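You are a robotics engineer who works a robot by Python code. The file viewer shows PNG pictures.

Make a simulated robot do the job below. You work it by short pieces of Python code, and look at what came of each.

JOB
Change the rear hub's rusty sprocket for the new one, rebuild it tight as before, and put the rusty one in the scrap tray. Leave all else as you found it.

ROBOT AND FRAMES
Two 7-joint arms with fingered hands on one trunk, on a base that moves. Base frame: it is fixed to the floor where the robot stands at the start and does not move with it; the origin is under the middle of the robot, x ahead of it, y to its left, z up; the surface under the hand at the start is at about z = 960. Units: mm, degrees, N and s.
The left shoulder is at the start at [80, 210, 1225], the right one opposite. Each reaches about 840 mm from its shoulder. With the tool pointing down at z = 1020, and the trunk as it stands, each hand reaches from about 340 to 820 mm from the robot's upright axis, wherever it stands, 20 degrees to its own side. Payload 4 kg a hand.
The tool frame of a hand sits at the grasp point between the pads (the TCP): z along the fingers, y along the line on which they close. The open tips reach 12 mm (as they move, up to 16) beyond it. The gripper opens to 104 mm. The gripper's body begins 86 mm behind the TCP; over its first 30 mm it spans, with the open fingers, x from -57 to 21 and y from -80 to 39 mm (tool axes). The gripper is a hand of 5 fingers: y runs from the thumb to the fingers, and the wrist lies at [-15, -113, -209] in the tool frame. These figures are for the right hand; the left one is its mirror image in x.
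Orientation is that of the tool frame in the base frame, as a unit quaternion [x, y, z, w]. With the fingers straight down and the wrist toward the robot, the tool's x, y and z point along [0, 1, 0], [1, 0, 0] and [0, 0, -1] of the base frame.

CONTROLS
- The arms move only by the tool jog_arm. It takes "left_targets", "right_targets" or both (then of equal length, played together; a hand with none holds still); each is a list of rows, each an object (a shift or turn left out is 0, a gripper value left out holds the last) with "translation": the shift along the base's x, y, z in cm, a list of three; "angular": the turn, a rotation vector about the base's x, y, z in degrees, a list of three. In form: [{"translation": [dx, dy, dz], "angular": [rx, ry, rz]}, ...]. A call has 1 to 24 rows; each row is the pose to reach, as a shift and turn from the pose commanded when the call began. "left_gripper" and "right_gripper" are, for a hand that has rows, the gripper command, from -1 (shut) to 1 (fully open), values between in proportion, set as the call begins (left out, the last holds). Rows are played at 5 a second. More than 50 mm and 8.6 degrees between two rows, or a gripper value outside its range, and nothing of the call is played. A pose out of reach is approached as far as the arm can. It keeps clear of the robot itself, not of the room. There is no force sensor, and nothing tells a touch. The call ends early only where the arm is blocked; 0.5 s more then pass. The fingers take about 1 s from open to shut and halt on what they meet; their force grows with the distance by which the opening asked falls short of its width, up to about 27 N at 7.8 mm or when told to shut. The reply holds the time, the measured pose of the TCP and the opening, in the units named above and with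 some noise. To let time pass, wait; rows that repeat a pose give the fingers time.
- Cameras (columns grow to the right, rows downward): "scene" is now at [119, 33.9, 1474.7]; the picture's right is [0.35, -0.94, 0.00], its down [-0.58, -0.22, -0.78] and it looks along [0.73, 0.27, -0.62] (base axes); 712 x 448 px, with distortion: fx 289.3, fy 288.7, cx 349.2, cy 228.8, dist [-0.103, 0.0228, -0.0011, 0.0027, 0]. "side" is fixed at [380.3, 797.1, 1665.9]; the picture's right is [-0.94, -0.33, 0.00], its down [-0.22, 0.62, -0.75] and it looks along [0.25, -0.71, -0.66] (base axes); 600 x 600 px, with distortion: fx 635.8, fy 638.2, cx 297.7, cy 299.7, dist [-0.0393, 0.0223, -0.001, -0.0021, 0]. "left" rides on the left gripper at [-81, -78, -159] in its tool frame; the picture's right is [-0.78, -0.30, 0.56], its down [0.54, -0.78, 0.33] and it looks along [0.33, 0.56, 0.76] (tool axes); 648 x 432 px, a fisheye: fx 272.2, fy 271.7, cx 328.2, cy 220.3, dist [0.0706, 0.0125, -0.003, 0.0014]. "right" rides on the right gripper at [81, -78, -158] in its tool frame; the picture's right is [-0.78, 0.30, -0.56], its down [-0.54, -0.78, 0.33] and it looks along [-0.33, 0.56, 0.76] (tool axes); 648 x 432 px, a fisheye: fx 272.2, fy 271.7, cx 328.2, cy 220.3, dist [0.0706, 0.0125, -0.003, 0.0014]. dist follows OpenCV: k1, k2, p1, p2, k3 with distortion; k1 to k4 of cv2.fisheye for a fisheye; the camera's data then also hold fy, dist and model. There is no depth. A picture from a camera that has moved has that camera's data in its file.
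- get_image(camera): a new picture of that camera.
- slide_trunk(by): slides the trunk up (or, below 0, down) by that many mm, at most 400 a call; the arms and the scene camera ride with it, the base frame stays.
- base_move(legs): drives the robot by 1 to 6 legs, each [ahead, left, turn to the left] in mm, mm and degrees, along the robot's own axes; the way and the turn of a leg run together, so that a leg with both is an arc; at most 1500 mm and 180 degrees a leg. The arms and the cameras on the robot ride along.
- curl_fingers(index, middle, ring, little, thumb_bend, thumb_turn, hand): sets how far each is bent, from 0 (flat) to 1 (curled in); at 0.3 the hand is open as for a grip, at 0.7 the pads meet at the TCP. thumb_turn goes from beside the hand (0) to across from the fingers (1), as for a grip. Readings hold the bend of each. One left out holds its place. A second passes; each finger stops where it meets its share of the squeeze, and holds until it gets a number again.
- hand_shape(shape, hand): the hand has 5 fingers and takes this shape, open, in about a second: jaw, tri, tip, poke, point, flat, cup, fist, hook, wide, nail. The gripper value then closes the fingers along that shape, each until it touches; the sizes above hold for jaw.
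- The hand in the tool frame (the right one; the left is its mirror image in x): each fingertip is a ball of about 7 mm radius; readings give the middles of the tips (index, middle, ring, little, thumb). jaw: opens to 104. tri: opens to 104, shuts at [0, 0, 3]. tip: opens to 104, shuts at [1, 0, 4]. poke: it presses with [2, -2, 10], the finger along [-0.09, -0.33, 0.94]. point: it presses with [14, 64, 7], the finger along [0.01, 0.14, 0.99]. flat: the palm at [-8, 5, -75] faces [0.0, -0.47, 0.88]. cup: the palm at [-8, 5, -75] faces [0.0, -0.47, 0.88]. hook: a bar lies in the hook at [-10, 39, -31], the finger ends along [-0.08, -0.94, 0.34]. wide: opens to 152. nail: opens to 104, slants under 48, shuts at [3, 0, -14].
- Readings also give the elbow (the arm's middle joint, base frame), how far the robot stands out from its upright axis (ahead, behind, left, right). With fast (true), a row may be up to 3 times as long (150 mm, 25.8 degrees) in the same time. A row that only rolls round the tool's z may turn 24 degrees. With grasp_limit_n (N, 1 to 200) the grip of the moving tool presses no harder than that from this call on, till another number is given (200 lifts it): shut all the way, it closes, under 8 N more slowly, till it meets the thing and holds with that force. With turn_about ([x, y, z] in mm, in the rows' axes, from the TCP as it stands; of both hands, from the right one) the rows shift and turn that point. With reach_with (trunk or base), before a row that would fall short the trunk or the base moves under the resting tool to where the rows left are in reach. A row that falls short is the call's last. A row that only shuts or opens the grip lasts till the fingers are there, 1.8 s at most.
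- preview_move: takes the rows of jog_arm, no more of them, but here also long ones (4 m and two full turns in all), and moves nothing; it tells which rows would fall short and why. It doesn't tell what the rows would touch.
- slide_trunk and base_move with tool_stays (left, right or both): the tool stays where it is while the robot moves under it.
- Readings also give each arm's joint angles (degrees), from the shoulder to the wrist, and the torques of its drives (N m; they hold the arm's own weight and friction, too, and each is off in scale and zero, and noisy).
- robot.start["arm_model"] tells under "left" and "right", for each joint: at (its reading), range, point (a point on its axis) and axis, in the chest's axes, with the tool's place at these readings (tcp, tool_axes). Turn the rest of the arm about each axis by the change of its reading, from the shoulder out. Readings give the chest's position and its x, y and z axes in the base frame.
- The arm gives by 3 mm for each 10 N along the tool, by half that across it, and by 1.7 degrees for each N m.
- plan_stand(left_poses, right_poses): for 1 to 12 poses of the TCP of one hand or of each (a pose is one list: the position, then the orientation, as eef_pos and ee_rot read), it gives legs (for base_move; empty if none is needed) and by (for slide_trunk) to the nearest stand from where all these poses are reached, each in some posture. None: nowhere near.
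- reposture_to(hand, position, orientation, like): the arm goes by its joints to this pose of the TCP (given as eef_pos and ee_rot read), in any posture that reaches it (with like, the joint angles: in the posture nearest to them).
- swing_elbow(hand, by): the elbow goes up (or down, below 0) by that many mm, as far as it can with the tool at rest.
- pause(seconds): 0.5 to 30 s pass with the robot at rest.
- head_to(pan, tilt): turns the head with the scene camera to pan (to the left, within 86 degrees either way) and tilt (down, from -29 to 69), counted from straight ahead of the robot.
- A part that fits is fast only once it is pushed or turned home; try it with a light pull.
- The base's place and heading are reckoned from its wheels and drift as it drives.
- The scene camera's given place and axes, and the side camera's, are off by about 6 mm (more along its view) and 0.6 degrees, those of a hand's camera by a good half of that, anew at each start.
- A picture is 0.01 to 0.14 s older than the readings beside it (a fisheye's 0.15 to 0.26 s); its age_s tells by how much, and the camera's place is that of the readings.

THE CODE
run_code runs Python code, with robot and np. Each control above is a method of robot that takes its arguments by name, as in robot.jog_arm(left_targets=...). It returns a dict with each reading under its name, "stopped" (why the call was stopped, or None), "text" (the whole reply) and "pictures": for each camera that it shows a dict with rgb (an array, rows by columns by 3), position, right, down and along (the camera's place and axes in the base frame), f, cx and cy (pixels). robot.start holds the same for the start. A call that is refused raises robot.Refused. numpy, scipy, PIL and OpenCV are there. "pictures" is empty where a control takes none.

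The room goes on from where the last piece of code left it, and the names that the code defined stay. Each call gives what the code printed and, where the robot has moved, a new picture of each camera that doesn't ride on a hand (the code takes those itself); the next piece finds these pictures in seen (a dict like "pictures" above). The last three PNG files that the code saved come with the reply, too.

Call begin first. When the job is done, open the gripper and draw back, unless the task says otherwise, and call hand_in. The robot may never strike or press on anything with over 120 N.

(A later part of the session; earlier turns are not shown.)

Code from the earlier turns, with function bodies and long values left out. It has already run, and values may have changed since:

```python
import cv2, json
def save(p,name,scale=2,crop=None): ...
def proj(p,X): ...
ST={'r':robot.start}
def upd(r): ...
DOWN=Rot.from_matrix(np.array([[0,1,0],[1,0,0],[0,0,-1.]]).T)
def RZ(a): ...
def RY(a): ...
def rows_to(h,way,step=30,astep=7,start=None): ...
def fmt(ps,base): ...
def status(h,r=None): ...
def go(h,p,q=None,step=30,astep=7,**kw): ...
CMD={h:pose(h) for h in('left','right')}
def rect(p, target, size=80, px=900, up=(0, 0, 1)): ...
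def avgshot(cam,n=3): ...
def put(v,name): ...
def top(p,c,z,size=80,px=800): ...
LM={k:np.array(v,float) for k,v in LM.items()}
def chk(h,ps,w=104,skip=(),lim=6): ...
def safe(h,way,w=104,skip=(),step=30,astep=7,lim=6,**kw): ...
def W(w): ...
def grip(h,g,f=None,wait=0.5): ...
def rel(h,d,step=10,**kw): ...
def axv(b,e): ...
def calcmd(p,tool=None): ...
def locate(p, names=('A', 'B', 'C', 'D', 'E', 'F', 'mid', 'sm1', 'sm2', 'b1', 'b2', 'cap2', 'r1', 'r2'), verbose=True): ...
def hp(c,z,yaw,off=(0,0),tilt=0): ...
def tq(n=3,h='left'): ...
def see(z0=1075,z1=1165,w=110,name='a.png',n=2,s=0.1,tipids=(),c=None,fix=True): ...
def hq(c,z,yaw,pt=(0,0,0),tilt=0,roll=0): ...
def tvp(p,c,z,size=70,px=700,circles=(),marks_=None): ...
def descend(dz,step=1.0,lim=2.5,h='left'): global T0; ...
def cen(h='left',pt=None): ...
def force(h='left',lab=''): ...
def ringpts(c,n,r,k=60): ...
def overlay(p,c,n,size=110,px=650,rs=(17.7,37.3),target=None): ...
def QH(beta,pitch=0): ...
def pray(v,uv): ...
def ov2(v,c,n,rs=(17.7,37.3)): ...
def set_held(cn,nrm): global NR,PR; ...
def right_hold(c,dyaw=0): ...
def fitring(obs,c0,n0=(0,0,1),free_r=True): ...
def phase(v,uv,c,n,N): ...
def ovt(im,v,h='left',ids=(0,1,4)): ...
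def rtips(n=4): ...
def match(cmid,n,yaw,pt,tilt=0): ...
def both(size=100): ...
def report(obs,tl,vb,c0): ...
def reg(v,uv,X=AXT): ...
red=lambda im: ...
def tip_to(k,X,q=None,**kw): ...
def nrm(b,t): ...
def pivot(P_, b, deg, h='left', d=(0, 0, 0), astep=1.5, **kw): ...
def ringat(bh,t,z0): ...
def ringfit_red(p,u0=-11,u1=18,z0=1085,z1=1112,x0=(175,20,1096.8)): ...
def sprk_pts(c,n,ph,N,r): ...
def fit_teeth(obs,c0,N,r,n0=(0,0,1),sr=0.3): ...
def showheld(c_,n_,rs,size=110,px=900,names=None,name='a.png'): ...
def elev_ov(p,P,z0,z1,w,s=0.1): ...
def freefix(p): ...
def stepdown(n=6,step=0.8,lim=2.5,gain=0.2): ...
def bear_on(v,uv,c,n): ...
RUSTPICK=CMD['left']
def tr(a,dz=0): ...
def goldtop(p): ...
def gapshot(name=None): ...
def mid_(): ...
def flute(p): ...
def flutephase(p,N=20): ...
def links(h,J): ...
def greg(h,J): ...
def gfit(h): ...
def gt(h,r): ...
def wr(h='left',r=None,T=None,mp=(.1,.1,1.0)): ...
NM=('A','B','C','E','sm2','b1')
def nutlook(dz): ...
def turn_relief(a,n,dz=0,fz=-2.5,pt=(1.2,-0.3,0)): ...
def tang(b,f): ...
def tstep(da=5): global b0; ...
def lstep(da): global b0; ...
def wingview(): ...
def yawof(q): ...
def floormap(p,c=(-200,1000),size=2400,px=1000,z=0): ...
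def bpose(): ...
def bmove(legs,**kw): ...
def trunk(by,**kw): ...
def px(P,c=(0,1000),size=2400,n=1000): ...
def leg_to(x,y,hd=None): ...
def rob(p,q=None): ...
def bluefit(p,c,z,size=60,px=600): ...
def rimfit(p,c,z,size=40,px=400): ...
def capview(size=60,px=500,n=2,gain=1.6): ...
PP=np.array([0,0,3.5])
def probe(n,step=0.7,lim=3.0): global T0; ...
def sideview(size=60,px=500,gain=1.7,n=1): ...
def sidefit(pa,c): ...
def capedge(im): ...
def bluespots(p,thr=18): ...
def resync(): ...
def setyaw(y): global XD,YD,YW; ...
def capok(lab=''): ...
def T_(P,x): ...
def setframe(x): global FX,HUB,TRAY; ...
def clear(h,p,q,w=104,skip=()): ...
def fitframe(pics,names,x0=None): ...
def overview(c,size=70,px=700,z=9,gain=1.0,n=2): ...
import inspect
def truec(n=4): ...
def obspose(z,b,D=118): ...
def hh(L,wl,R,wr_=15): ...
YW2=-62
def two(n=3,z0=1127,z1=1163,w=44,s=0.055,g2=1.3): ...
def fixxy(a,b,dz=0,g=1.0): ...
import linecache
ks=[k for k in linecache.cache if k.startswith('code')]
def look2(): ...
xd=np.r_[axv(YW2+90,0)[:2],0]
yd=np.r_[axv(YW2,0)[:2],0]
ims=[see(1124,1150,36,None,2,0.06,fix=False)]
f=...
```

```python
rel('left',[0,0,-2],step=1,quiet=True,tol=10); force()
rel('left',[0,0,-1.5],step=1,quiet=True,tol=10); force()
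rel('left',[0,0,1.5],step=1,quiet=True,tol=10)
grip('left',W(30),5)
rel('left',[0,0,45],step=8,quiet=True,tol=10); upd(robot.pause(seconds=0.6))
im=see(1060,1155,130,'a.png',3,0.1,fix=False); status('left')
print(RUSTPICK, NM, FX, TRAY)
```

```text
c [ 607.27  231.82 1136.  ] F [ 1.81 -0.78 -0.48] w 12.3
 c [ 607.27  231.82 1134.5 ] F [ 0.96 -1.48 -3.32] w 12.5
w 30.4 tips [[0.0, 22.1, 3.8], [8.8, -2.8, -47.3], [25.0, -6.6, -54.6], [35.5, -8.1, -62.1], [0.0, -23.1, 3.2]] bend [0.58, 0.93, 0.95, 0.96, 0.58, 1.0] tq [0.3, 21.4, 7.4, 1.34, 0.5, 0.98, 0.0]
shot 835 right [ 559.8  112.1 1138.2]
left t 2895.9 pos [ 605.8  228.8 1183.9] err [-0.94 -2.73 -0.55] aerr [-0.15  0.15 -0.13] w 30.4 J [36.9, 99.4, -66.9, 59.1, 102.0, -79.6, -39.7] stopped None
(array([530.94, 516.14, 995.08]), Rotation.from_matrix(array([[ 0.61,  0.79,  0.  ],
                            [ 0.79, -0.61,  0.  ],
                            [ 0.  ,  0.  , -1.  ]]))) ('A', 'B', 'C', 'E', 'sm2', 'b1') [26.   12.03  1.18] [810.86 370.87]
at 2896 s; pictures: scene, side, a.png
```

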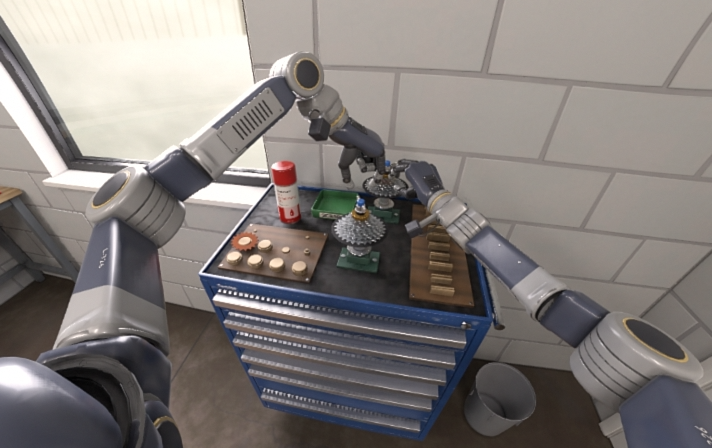

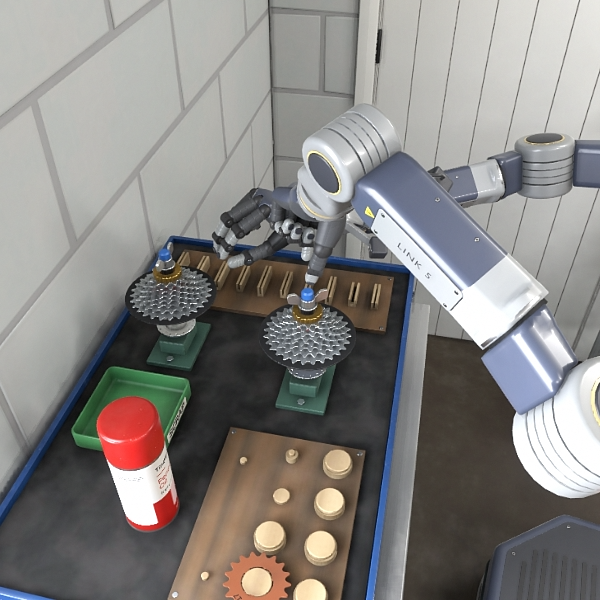

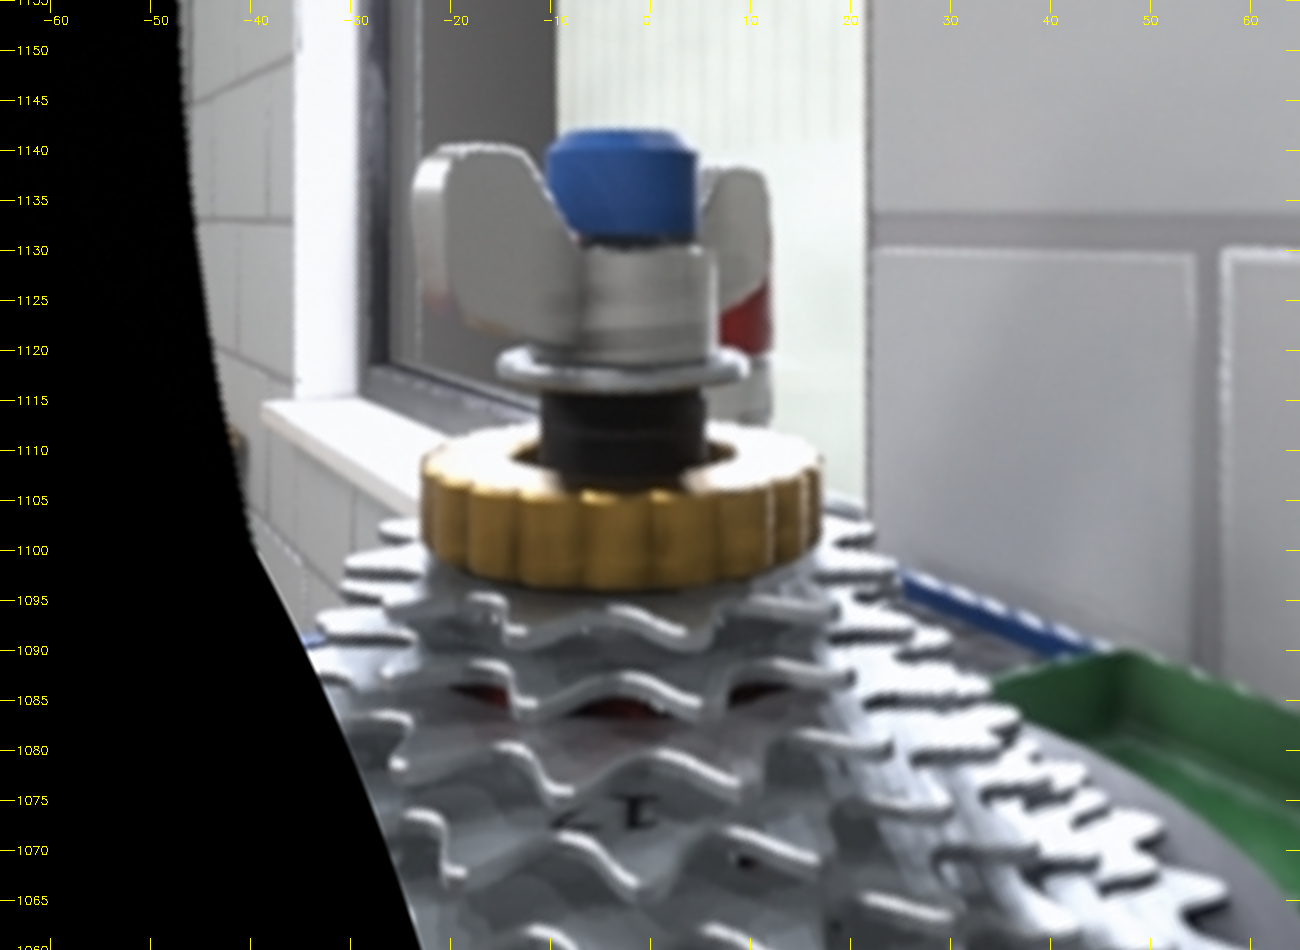

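```python
RP=(np.array([615.63,-85.97,1167.8]),RZ(9.7)*RY(-60)*DOWN)
safe('right',[(CMD['right'][0]+[-25,-50,25],CMD['right'][1]),RP],15,lim=15,quiet=True); status('right')
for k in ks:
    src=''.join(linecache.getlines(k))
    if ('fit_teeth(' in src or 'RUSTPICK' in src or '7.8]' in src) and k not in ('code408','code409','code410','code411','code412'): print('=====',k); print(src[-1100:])
```

```text
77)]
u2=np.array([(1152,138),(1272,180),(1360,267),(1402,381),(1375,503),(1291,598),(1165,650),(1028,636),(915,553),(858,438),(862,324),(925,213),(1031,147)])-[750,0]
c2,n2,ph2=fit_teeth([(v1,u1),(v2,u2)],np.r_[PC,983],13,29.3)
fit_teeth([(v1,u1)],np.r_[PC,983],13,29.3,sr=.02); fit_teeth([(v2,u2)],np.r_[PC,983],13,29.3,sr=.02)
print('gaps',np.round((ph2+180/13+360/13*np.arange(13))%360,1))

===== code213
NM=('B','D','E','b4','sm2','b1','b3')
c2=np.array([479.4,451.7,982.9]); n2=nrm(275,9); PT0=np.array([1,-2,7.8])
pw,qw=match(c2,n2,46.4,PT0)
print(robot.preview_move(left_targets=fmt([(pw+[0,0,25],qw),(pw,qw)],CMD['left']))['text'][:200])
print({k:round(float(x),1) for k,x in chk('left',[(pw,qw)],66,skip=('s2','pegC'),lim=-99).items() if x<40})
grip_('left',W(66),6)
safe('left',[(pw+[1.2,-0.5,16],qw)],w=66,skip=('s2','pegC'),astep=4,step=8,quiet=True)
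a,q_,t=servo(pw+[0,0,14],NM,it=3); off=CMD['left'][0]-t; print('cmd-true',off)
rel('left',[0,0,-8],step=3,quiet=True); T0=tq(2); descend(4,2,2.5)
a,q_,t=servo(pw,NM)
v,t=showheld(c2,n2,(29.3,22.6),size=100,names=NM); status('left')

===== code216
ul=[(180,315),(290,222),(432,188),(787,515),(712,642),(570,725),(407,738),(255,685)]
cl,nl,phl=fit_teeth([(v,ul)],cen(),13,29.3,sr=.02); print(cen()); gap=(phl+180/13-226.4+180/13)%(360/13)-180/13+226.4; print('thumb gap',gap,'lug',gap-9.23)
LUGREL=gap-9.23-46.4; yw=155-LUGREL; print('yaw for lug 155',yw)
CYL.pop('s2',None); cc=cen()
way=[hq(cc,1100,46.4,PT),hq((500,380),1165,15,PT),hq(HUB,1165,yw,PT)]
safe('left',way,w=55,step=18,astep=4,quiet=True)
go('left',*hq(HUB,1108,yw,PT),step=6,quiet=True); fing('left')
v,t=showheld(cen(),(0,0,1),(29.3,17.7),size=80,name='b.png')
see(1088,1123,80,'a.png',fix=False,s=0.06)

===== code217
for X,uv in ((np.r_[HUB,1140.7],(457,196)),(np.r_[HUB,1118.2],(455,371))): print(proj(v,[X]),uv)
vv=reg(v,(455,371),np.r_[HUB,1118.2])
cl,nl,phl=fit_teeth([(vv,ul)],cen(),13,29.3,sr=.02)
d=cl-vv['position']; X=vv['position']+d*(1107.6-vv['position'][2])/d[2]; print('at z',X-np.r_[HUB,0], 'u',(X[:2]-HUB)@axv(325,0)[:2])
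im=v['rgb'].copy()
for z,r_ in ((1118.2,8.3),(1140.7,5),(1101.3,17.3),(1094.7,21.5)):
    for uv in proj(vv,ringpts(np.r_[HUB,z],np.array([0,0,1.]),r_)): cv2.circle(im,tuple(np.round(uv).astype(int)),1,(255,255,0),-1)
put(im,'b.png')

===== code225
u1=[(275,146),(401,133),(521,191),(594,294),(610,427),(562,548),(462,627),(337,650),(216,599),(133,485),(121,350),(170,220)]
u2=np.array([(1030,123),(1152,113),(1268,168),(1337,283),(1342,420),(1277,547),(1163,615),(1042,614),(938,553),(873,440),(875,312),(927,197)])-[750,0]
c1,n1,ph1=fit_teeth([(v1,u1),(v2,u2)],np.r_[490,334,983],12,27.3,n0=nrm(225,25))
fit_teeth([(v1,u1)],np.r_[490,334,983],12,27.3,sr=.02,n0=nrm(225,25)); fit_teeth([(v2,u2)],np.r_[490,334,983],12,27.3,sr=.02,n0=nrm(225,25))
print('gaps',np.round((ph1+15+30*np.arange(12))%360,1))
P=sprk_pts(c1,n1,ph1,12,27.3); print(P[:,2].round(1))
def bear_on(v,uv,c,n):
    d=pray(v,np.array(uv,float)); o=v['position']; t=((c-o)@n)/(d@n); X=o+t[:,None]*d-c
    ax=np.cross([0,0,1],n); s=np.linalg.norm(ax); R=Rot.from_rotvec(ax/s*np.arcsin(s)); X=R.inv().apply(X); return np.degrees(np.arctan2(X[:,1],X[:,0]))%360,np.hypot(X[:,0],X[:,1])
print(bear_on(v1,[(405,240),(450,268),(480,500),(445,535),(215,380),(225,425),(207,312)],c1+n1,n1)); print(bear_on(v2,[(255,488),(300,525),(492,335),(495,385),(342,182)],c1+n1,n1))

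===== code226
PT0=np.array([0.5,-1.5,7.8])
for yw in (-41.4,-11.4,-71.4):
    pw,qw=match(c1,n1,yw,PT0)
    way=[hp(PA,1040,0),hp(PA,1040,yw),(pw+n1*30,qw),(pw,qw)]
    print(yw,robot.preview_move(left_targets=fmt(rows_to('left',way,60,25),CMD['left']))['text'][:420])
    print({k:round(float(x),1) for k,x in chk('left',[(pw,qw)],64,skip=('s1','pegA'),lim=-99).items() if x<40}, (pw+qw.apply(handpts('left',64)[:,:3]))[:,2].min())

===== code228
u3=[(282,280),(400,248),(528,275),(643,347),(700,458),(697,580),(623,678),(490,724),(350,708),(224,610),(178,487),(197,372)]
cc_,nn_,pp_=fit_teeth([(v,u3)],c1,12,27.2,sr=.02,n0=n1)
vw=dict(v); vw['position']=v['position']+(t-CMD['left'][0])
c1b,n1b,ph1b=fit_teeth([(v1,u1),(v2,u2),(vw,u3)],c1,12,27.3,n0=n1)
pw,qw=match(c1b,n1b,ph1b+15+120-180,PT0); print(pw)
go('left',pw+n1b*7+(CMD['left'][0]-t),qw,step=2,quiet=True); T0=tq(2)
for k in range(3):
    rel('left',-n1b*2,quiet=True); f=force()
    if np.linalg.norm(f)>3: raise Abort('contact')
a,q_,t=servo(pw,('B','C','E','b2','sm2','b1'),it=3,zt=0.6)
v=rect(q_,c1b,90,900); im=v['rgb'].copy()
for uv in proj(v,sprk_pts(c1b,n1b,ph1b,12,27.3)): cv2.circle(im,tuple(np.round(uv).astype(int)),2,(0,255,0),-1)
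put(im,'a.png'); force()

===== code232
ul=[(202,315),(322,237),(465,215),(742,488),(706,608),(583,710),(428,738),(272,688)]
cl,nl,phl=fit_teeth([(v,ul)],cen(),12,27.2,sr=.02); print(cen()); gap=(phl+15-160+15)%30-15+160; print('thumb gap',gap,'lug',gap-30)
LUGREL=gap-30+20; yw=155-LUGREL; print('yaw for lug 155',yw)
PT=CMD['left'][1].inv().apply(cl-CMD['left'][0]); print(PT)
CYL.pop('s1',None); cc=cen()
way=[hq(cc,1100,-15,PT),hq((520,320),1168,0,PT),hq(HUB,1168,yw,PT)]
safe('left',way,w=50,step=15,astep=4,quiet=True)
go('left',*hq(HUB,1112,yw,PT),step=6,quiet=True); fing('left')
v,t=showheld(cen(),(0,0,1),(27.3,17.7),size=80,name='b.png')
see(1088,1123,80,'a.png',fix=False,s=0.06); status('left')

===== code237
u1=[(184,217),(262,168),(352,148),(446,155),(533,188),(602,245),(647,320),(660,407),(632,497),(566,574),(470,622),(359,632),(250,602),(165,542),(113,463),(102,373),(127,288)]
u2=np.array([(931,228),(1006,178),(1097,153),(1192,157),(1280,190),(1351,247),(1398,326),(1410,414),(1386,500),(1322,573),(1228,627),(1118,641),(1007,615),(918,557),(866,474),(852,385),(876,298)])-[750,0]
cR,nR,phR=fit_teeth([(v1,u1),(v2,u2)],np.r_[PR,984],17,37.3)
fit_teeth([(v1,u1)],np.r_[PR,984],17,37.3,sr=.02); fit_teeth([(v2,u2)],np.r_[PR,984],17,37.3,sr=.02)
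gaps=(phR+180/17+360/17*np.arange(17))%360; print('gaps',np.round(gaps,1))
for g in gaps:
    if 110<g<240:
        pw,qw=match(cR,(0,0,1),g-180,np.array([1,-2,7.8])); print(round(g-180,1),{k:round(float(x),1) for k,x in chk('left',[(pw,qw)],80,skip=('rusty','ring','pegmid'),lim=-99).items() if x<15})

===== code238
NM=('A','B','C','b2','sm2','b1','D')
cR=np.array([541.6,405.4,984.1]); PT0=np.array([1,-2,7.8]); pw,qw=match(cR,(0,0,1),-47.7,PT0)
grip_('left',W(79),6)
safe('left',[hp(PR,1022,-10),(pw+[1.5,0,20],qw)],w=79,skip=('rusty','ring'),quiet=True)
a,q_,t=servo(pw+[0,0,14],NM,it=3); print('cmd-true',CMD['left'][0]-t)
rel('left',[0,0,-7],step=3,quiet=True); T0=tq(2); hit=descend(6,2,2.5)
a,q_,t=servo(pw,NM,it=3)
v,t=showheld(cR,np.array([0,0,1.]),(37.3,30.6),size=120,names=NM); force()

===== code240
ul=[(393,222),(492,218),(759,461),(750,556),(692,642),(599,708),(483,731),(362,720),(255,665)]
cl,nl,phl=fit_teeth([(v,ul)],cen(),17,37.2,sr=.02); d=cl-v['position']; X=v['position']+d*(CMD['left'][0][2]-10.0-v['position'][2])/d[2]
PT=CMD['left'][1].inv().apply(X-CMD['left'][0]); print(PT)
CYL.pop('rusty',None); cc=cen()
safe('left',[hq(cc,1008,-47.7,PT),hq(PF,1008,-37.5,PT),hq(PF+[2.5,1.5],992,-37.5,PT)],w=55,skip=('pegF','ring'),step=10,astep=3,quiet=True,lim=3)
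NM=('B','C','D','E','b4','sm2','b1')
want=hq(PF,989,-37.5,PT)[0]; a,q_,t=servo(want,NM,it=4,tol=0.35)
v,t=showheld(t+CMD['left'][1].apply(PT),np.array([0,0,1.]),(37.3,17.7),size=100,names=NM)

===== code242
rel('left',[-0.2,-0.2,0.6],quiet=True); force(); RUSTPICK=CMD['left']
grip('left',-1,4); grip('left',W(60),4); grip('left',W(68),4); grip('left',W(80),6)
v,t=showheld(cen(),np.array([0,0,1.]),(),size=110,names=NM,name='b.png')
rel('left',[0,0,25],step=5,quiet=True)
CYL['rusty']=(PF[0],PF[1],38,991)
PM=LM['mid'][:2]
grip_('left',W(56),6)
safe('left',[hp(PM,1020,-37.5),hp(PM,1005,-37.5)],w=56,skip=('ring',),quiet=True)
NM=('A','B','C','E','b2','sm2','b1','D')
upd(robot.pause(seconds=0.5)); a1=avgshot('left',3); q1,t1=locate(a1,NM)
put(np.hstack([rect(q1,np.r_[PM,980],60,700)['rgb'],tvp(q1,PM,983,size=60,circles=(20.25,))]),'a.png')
at 2898 s; pictures: scene, side
```

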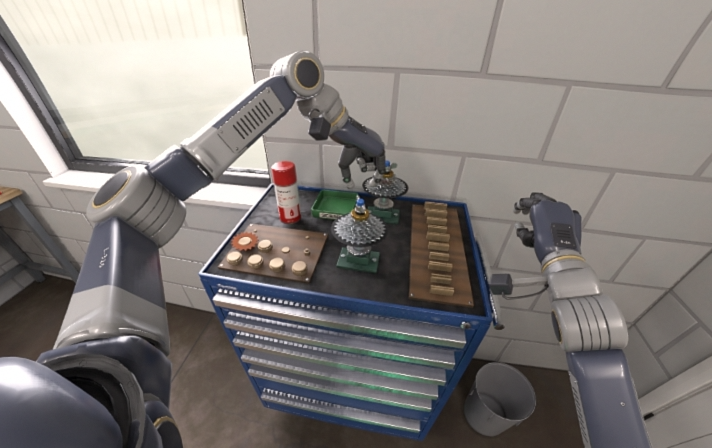

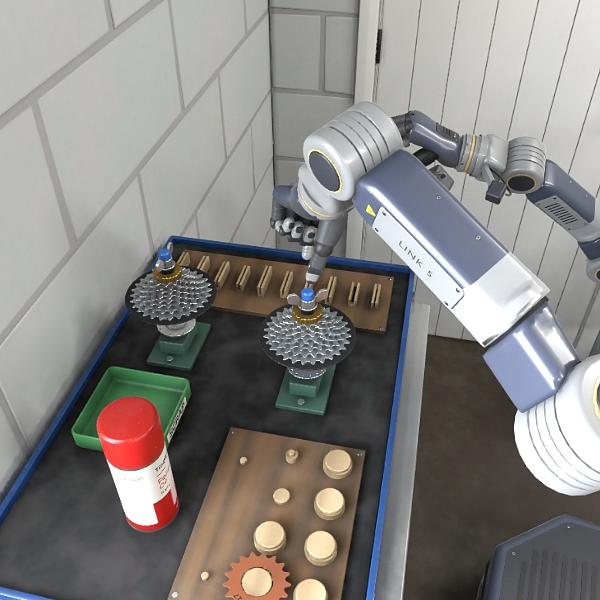

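```python
PF=T_([531,517.3],FX); print(PF, LM['F'])
safe('left',[hq([590,270],1200,-50,PP,roll=0),hp([560,400],1150,-25),hp(PF,1090,-15)],30,quiet=True,tol=9); status('left')
upd(robot.hand_shape(shape='tri',hand='left')); grip('left',W(79),6)
for yw in (-30,-10,10,30):
    for z in (975,):
        L=hp(TRAY,z,yw)
        t=robot.preview_move(left_targets=fmt(rows_to('left',[hp([700,370],1100,yw),hp(TRAY,1050,yw),L],60,20),CMD['left']))['text']
        print(yw,t[:330].replace('\n',' | '),{k:round(float(v),1) for k,v in clear('left',*L,80).items() if v<40})
print(ST['r']['stands out'], bpose())
```

```text
[553.56 528.9 ] [553.55 529.34 984.54]
left t 2901.7 pos [ 552.1  525.4 1089.6] err [-1.46 -3.5  -0.4 ] aerr [-0.16  0.02  0.21] w 30.4 J [68.3, 88.9, -71.4, 59.8, 94.8, -71.5, -25.0] stopped None
w 81.2 tips [[-9.4, 45.6, 3.9], [9.1, 46.9, 4.5], [25.0, -6.6, -54.6], [36.2, -7.6, -61.1], [0.1, -46.8, 3.6]] bend [0.4, 0.39, 0.95, 0.96, 0.38, 0.99] tq [0.15, 22.27, 7.2, 2.24, 0.49, 0.93, 0.0]
-30 left hand would fall short: row 5, 6, 7, 8, 9 (row 5: joint 4 at its end (1 is at the shoulder); short by 20.0 mm and 0.0 degrees; no clear posture reaches the last pose from here; it does with the base 200.0 mm ahead and 0.0 to the left; with reach_with the robot looks for a place from which the rows are in reach) | left fingerti {'can': -18.1, 'far0': 38.5, 'wall': -5.9}
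-10 left hand would fall short: row 6, 7, 8, 9 (row 6: joint 4 at its end (1 is at the shoulder); short by 27.0 mm and 0.0 degrees; no clear posture reaches the last pose from here; it does with the base 200.0 mm ahead and 0.0 to the left; with reach_with the robot looks for a place from which the rows are in reach) | left fingertips  {'can': 2.8, 'wall': -0.6}
10 left hand would fall short: row 6, 7, 8, 9 (row 6: joint 4 at its end (1 is at the shoulder); short by 11.0 mm and 0.0 degrees; no clear posture reaches the last pose from here; it does with the base 100.0 mm ahead and 0.0 to the left; with reach_with the robot looks for a place from which the rows are in reach) | left fingertips  {'can': 33.3, 'far1': 37.8, 'far2': 33.0, 'wall': 11.6}
30 left hand would fall short: row 6, 7, 8, 9 (row 6: joint 4 at its end (1 is at the shoulder); short by 14.0 mm and 0.0 degrees; no clear posture reaches the last pose from here; it does with the base 100.0 mm ahead and 0.0 to the left; with reach_with the robot looks for a place from which the rows are in reach) | left fingertips  {'far1': 20.7, 'far2': -3.7, 'wall': 10.6}
[663.0, 270.0, 575.0, 365.0] [-23.3  43.7  -0.3]
at 2904 s; pictures: scene, side
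```

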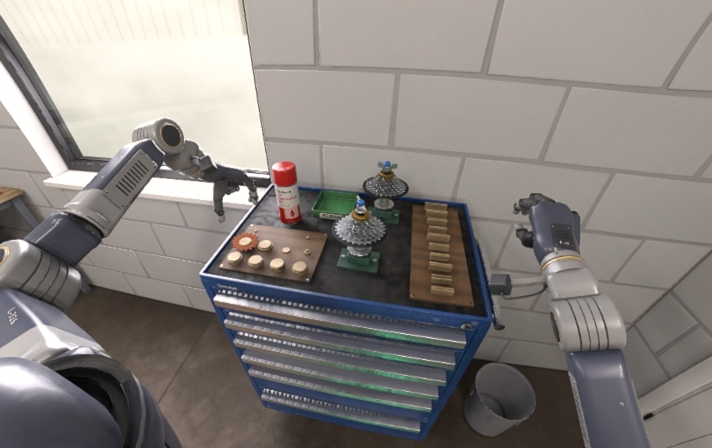

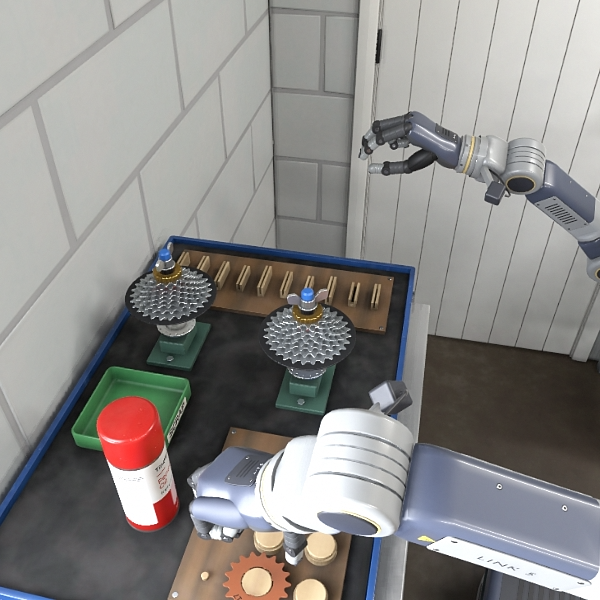

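```python
for sh in (70,100,120):
    S=np.array([sh,0])
    for yw in (8,):
        way=[hp(np.array([640,400])-S,1170,yw),hp(TRAY-S,1100,yw),hp(TRAY-S,1020,yw),hp(TRAY-S,972,yw)]
        t=robot.preview_move(left_targets=fmt(rows_to('left',way,60,20),CMD['left']))['text']
        print(sh,yw,t[:420].replace('\n',' | '))
    way=[hp(PF-S,1050,-37),hp(PF-S,992,-37)]
    print('   pick',robot.preview_move(left_targets=fmt(rows_to('left',way,60,20),CMD['left']))['text'][:120].replace('\n',' | '))
print(ST['r']['text'])
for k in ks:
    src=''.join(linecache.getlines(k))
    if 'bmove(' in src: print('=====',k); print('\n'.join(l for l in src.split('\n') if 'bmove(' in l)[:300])
```

```text
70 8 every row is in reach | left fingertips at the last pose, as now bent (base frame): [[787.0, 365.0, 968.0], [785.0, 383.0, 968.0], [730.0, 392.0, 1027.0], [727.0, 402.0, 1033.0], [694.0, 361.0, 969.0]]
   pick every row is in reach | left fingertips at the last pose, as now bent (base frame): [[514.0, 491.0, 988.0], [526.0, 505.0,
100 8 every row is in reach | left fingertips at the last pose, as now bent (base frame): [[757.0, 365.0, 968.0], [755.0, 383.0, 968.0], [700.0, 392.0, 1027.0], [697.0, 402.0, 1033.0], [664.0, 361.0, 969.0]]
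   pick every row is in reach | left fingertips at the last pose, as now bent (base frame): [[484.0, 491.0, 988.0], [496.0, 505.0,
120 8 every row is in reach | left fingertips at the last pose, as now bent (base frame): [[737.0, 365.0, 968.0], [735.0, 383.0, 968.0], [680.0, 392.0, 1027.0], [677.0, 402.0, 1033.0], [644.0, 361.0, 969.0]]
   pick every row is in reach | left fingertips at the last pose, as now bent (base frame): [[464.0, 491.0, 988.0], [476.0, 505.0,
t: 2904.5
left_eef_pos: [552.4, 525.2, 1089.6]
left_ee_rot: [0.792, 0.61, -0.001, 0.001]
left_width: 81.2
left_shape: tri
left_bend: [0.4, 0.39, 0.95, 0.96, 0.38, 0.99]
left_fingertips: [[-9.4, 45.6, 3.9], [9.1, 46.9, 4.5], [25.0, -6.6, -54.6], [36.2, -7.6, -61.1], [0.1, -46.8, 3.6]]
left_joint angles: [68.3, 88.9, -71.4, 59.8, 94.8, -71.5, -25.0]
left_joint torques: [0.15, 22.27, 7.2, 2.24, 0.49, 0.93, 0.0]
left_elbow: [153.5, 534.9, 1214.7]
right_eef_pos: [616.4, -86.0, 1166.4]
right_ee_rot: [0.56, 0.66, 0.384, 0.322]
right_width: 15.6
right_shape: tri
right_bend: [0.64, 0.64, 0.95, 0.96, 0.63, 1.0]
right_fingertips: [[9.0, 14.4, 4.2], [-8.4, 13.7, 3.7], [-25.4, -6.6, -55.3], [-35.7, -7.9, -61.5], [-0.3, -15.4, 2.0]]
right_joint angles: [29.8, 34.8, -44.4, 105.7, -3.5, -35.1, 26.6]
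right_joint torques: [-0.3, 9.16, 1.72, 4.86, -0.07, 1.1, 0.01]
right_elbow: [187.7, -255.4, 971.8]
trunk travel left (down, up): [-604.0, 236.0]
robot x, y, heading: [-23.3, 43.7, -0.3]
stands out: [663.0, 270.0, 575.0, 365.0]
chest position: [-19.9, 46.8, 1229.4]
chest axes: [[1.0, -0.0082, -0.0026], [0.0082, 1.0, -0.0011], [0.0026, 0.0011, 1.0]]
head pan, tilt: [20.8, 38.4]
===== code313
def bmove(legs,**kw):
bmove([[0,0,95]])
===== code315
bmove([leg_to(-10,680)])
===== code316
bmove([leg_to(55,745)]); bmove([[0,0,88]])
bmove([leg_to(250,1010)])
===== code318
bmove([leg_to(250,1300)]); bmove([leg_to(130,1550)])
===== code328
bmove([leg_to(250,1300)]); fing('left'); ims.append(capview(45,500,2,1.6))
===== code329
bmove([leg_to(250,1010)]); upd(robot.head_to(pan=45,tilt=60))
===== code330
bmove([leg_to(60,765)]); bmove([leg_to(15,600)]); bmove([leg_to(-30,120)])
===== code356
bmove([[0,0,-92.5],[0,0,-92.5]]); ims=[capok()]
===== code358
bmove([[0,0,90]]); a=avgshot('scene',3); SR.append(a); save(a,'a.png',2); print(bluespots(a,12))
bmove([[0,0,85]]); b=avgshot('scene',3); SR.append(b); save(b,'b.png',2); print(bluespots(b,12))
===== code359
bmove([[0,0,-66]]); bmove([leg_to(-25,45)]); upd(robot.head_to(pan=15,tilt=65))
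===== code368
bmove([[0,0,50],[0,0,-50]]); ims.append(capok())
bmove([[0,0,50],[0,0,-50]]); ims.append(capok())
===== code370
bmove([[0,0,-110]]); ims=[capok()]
at 2904 s; pictures: scene, side
```

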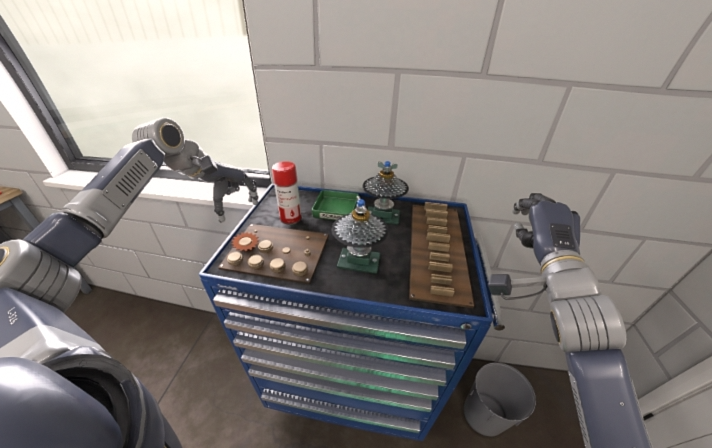

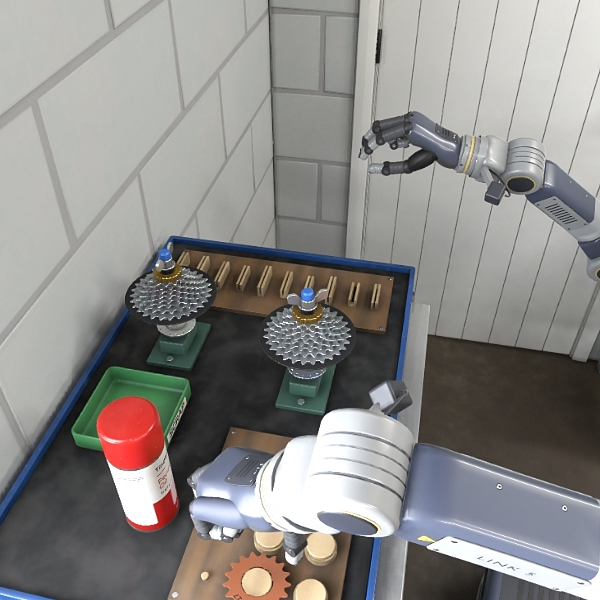

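```python
safe('left',[hp([490,440],1075,-10)],79,quiet=True,tol=9)
rel('right',[-60,0,0],step=30,quiet=True)
bmove([[80,0,0]])
resync(); status('left')
a=avgshot('left',3)
x=fitframe([a],('A','B','C','D','E','mid','sm1','sm2','b1','b2','b4','r2','cap2'))
save(a,'a.png',2)
```

```text
base [57.3 46.4 -0.6] stopped None  out [603.0, 270.0, 567.0, 352.0] err [-6.57 -5.61 -1.4 ] [ 0.16 -1.4  -2.4 ]
left t 2912.0 pos [ 566.2  434.8 1072.7] err [-0.27 -0.6   0.  ] aerr [ 0.02 -0.03 -0.  ] w 81.2 J [79.8, 86.9, -75.6, 92.6, 85.7, -67.5, 2.7] stopped None
shot 836 left [ 473.6  367.7 1231. ]
frame [23.71 13.61  1.4  -0.26] {'A': 0.5, 'B': 0.1, 'C': 0.4, 'D': 0.2, 'E': 0.1, 'mid': 0.2, 'sm1': 0.4, 'sm2': 6.5, 'b1': 0.0, 'b2': 0.4}
at 2912 s; pictures: scene, side, a.png
```

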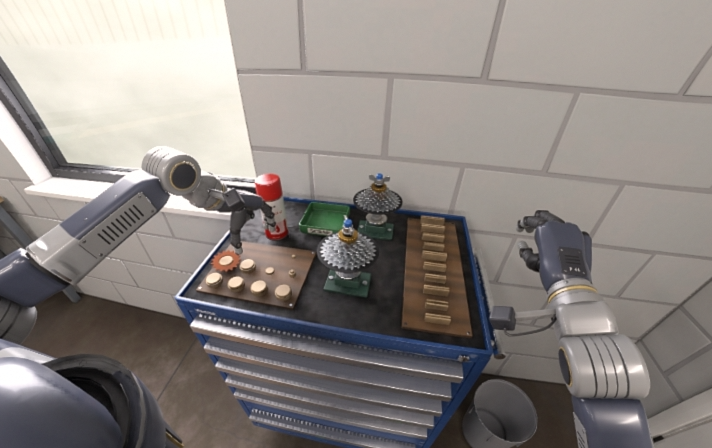

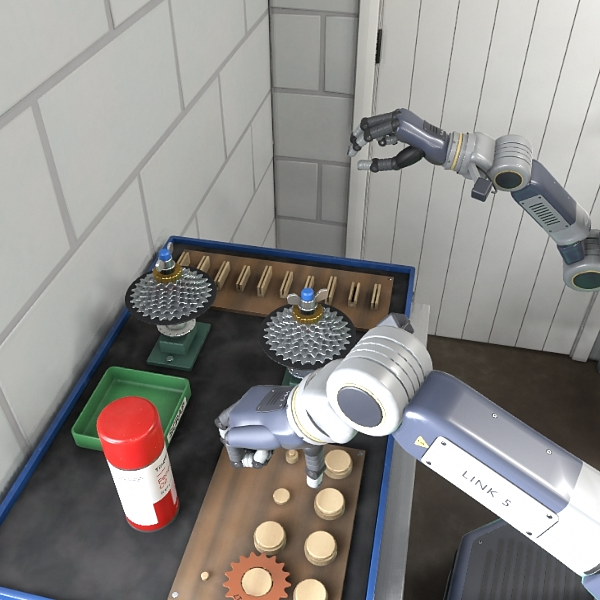

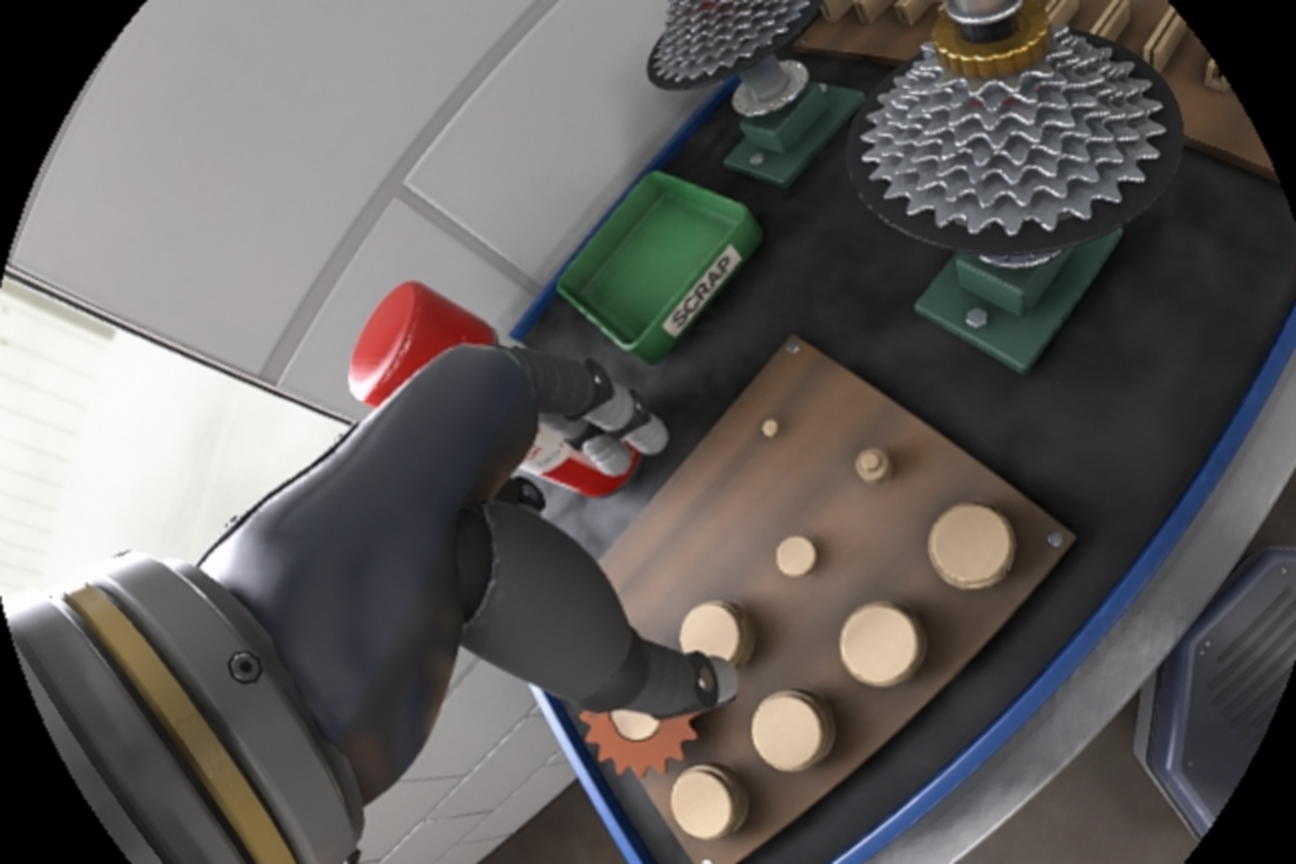

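```python
setframe(x[:3]); PF=T_([531,517.3],FX); print(PF,TRAY)
qa,_=locate(a,('A','B','C','D','E','mid','sm1','b1','b2'))
imT=tvp(qa,TRAY,988,size=200,px=700) if 'px' in inspect.signature(tvp).parameters else top(qa,TRAY,988,200,700)
YR=-37.5+FX[2]
NM=('A','B','C','D','E','b4','sm2','b1','mid')
safe('left',[hp(PF,1060,YR),hp(PF,1025,YR)],79,skip=('rusty',),quiet=True,tol=9); upd(robot.pause(seconds=0.6))
a1=avgshot('left',3); q1,t1=locate(a1,NM)
v1=rect(q1,np.r_[PF,984],100,700)
put(np.hstack([imT,v1['rgb']]),'a.png')
```

```text
[550.64 530.4 ] [808.54 373.33]
tcp [ 565.24  434.   1072.76] minus cmd [-1.23 -1.4   0.06] rot [ 0.13 -0.1  -0.05] {'A': np.float64(0.5), 'B': np.float64(0.2), 'C': np.float64(0.2), 'D': np.float64(0.1), 'E': np.float64(0.1), 'mid': np.float64(0.1), 'sm1': np.float64(0.3), 'b1': np.float64(0.1), 'b2': np.float64(0.3)}
shot 837 left [ 439.5  509.4 1186.2]
tcp [ 550.1   527.72 1026.58] minus cmd [-0.54 -2.67  1.58] rot [0.08 0.13 0.03] {'A': np.float64(0.2), 'B': np.float64(0.1), 'C': np.float64(0.3), 'D': np.float64(0.8), 'E': np.float64(0.1), 'b4': np.float64(0.4), 'sm2': np.float64(0.2), 'b1': np.float64(0.7), 'mid': np.float64(0.2)}
at 2914 s; pictures: scene, side, a.png
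```

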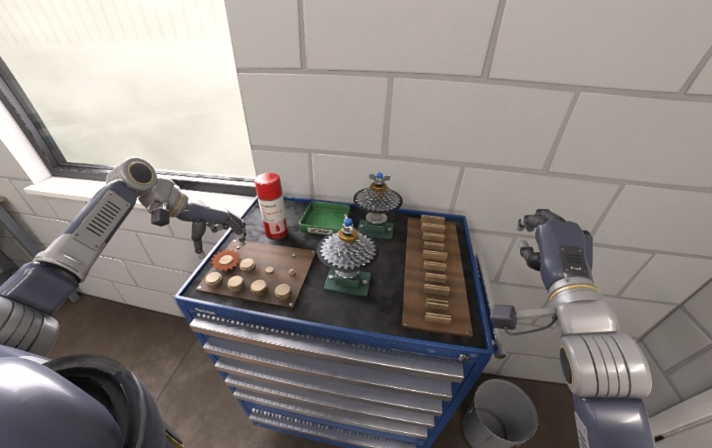

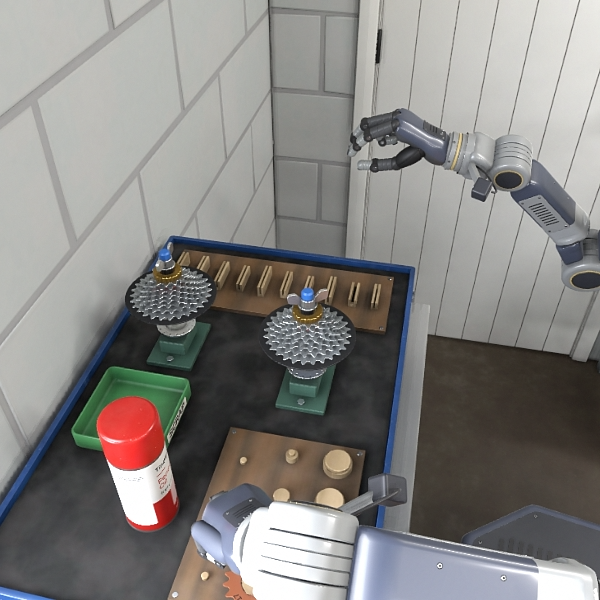

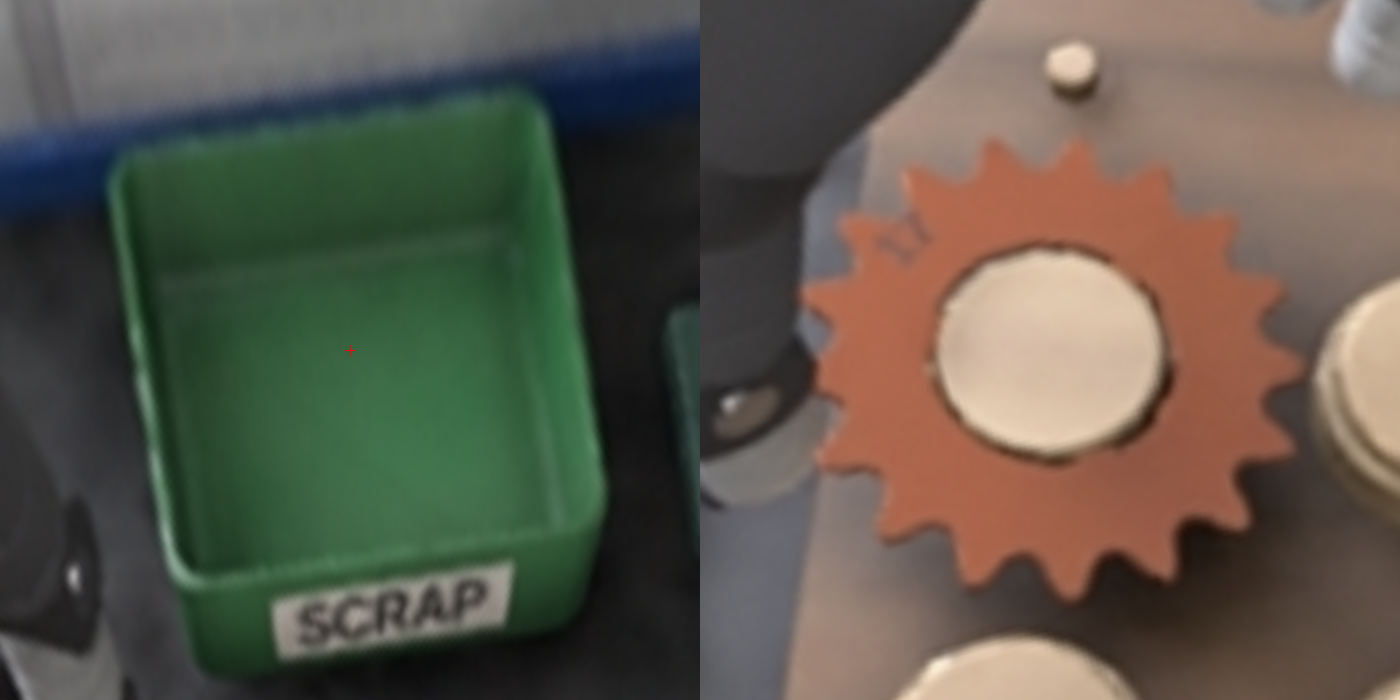

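```python
TRAYC=TRAY+[3.1,-2.9]
u1=np.array([(995,138),(1080,138),(1167,166),(1237,215),(1286,283),(1303,366),(1297,452),(1248,528),(1167,583),(1070,602),(968,588),(884,541),(818,466),(802,293),(840,218),(906,167)])-[700,0]
cR,nR,phR=fit_teeth([(v1,u1)],np.r_[PF,984],17,37.3,sr=.02)
d=cR-v1['position']; X=v1['position']+d*(984.1-v1['position'][2])/d[2]; print('at z 984.1',X)
gaps=(phR+180/17+360/17*np.arange(17))%360; print('gaps',np.round(gaps,1))
for g in gaps:
    if 110<g<240:
        pw,qw=match(X,(0,0,1),g-180,np.array([1,-2,7.8])); print(round(g-180,1),{k:round(float(x),1) for k,x in chk('left',[(pw,qw)],80,skip=('rusty',),lim=-99).items() if x<20})
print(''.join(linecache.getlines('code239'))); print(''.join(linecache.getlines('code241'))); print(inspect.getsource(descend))
```

```text
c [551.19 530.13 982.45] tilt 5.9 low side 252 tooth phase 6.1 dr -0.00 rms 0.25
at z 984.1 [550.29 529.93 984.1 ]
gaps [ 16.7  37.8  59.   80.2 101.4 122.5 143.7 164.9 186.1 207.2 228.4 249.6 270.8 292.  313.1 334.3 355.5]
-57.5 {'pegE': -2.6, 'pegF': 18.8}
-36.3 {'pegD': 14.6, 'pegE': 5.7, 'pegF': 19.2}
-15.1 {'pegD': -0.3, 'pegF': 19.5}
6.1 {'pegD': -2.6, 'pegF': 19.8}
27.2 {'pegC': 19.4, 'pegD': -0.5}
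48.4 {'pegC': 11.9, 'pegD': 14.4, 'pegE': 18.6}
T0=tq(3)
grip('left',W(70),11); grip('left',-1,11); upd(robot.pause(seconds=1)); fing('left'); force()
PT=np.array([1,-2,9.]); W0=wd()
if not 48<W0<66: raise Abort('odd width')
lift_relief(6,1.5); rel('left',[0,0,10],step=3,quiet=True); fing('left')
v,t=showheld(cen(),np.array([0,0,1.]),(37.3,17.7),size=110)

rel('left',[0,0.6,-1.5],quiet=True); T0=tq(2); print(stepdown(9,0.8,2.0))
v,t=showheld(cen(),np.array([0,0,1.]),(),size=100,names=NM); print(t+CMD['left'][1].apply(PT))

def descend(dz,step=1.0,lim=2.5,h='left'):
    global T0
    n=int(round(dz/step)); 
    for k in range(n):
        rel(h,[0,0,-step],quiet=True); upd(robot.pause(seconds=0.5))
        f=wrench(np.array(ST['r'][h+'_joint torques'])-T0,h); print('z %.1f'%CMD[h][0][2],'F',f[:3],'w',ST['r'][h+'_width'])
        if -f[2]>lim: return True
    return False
at 2914 s; pictures: none, as the robot has not moved
```

```python
safe('left',[hp(PF+[-10,20],1035,15)],79,skip=('rusty',),quiet=True,tol=9); upd(robot.pause(seconds=0.6))
a2=avgshot('left',3); q2,t2=locate(a2,NM)
v2=rect(q2,np.r_[PF,984],100,700)
def mark(v,c,n,ph):
    im=v['rgb'].copy()
    for uv in proj(v,sprk_pts(c,n,ph,17,37.3)): cv2.circle(im,tuple(np.round(uv).astype(int)),2,(0,255,0),-1)
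    return im
put(np.hstack([mark(v1,cR,nR,phR),mark(v2,cR,nR,phR)]),'a.png')
```

```text
shot 838 left [ 484.5  451.2 1193.3]
tcp [ 539.51  549.59 1034.99] minus cmd [-1.13 -0.81 -0.01] rot [-0.11 -0.23 -0.29] {'A': np.float64(0.2), 'B': np.float64(0.5), 'C': np.float64(1.1), 'D': np.float64(0.1), 'E': np.float64(0.2), 'b4': np.float64(0.0), 'sm2': np.float64(0.1), 'mid': np.float64(0.1)}
at 2917 s; pictures: scene, side, a.png
```

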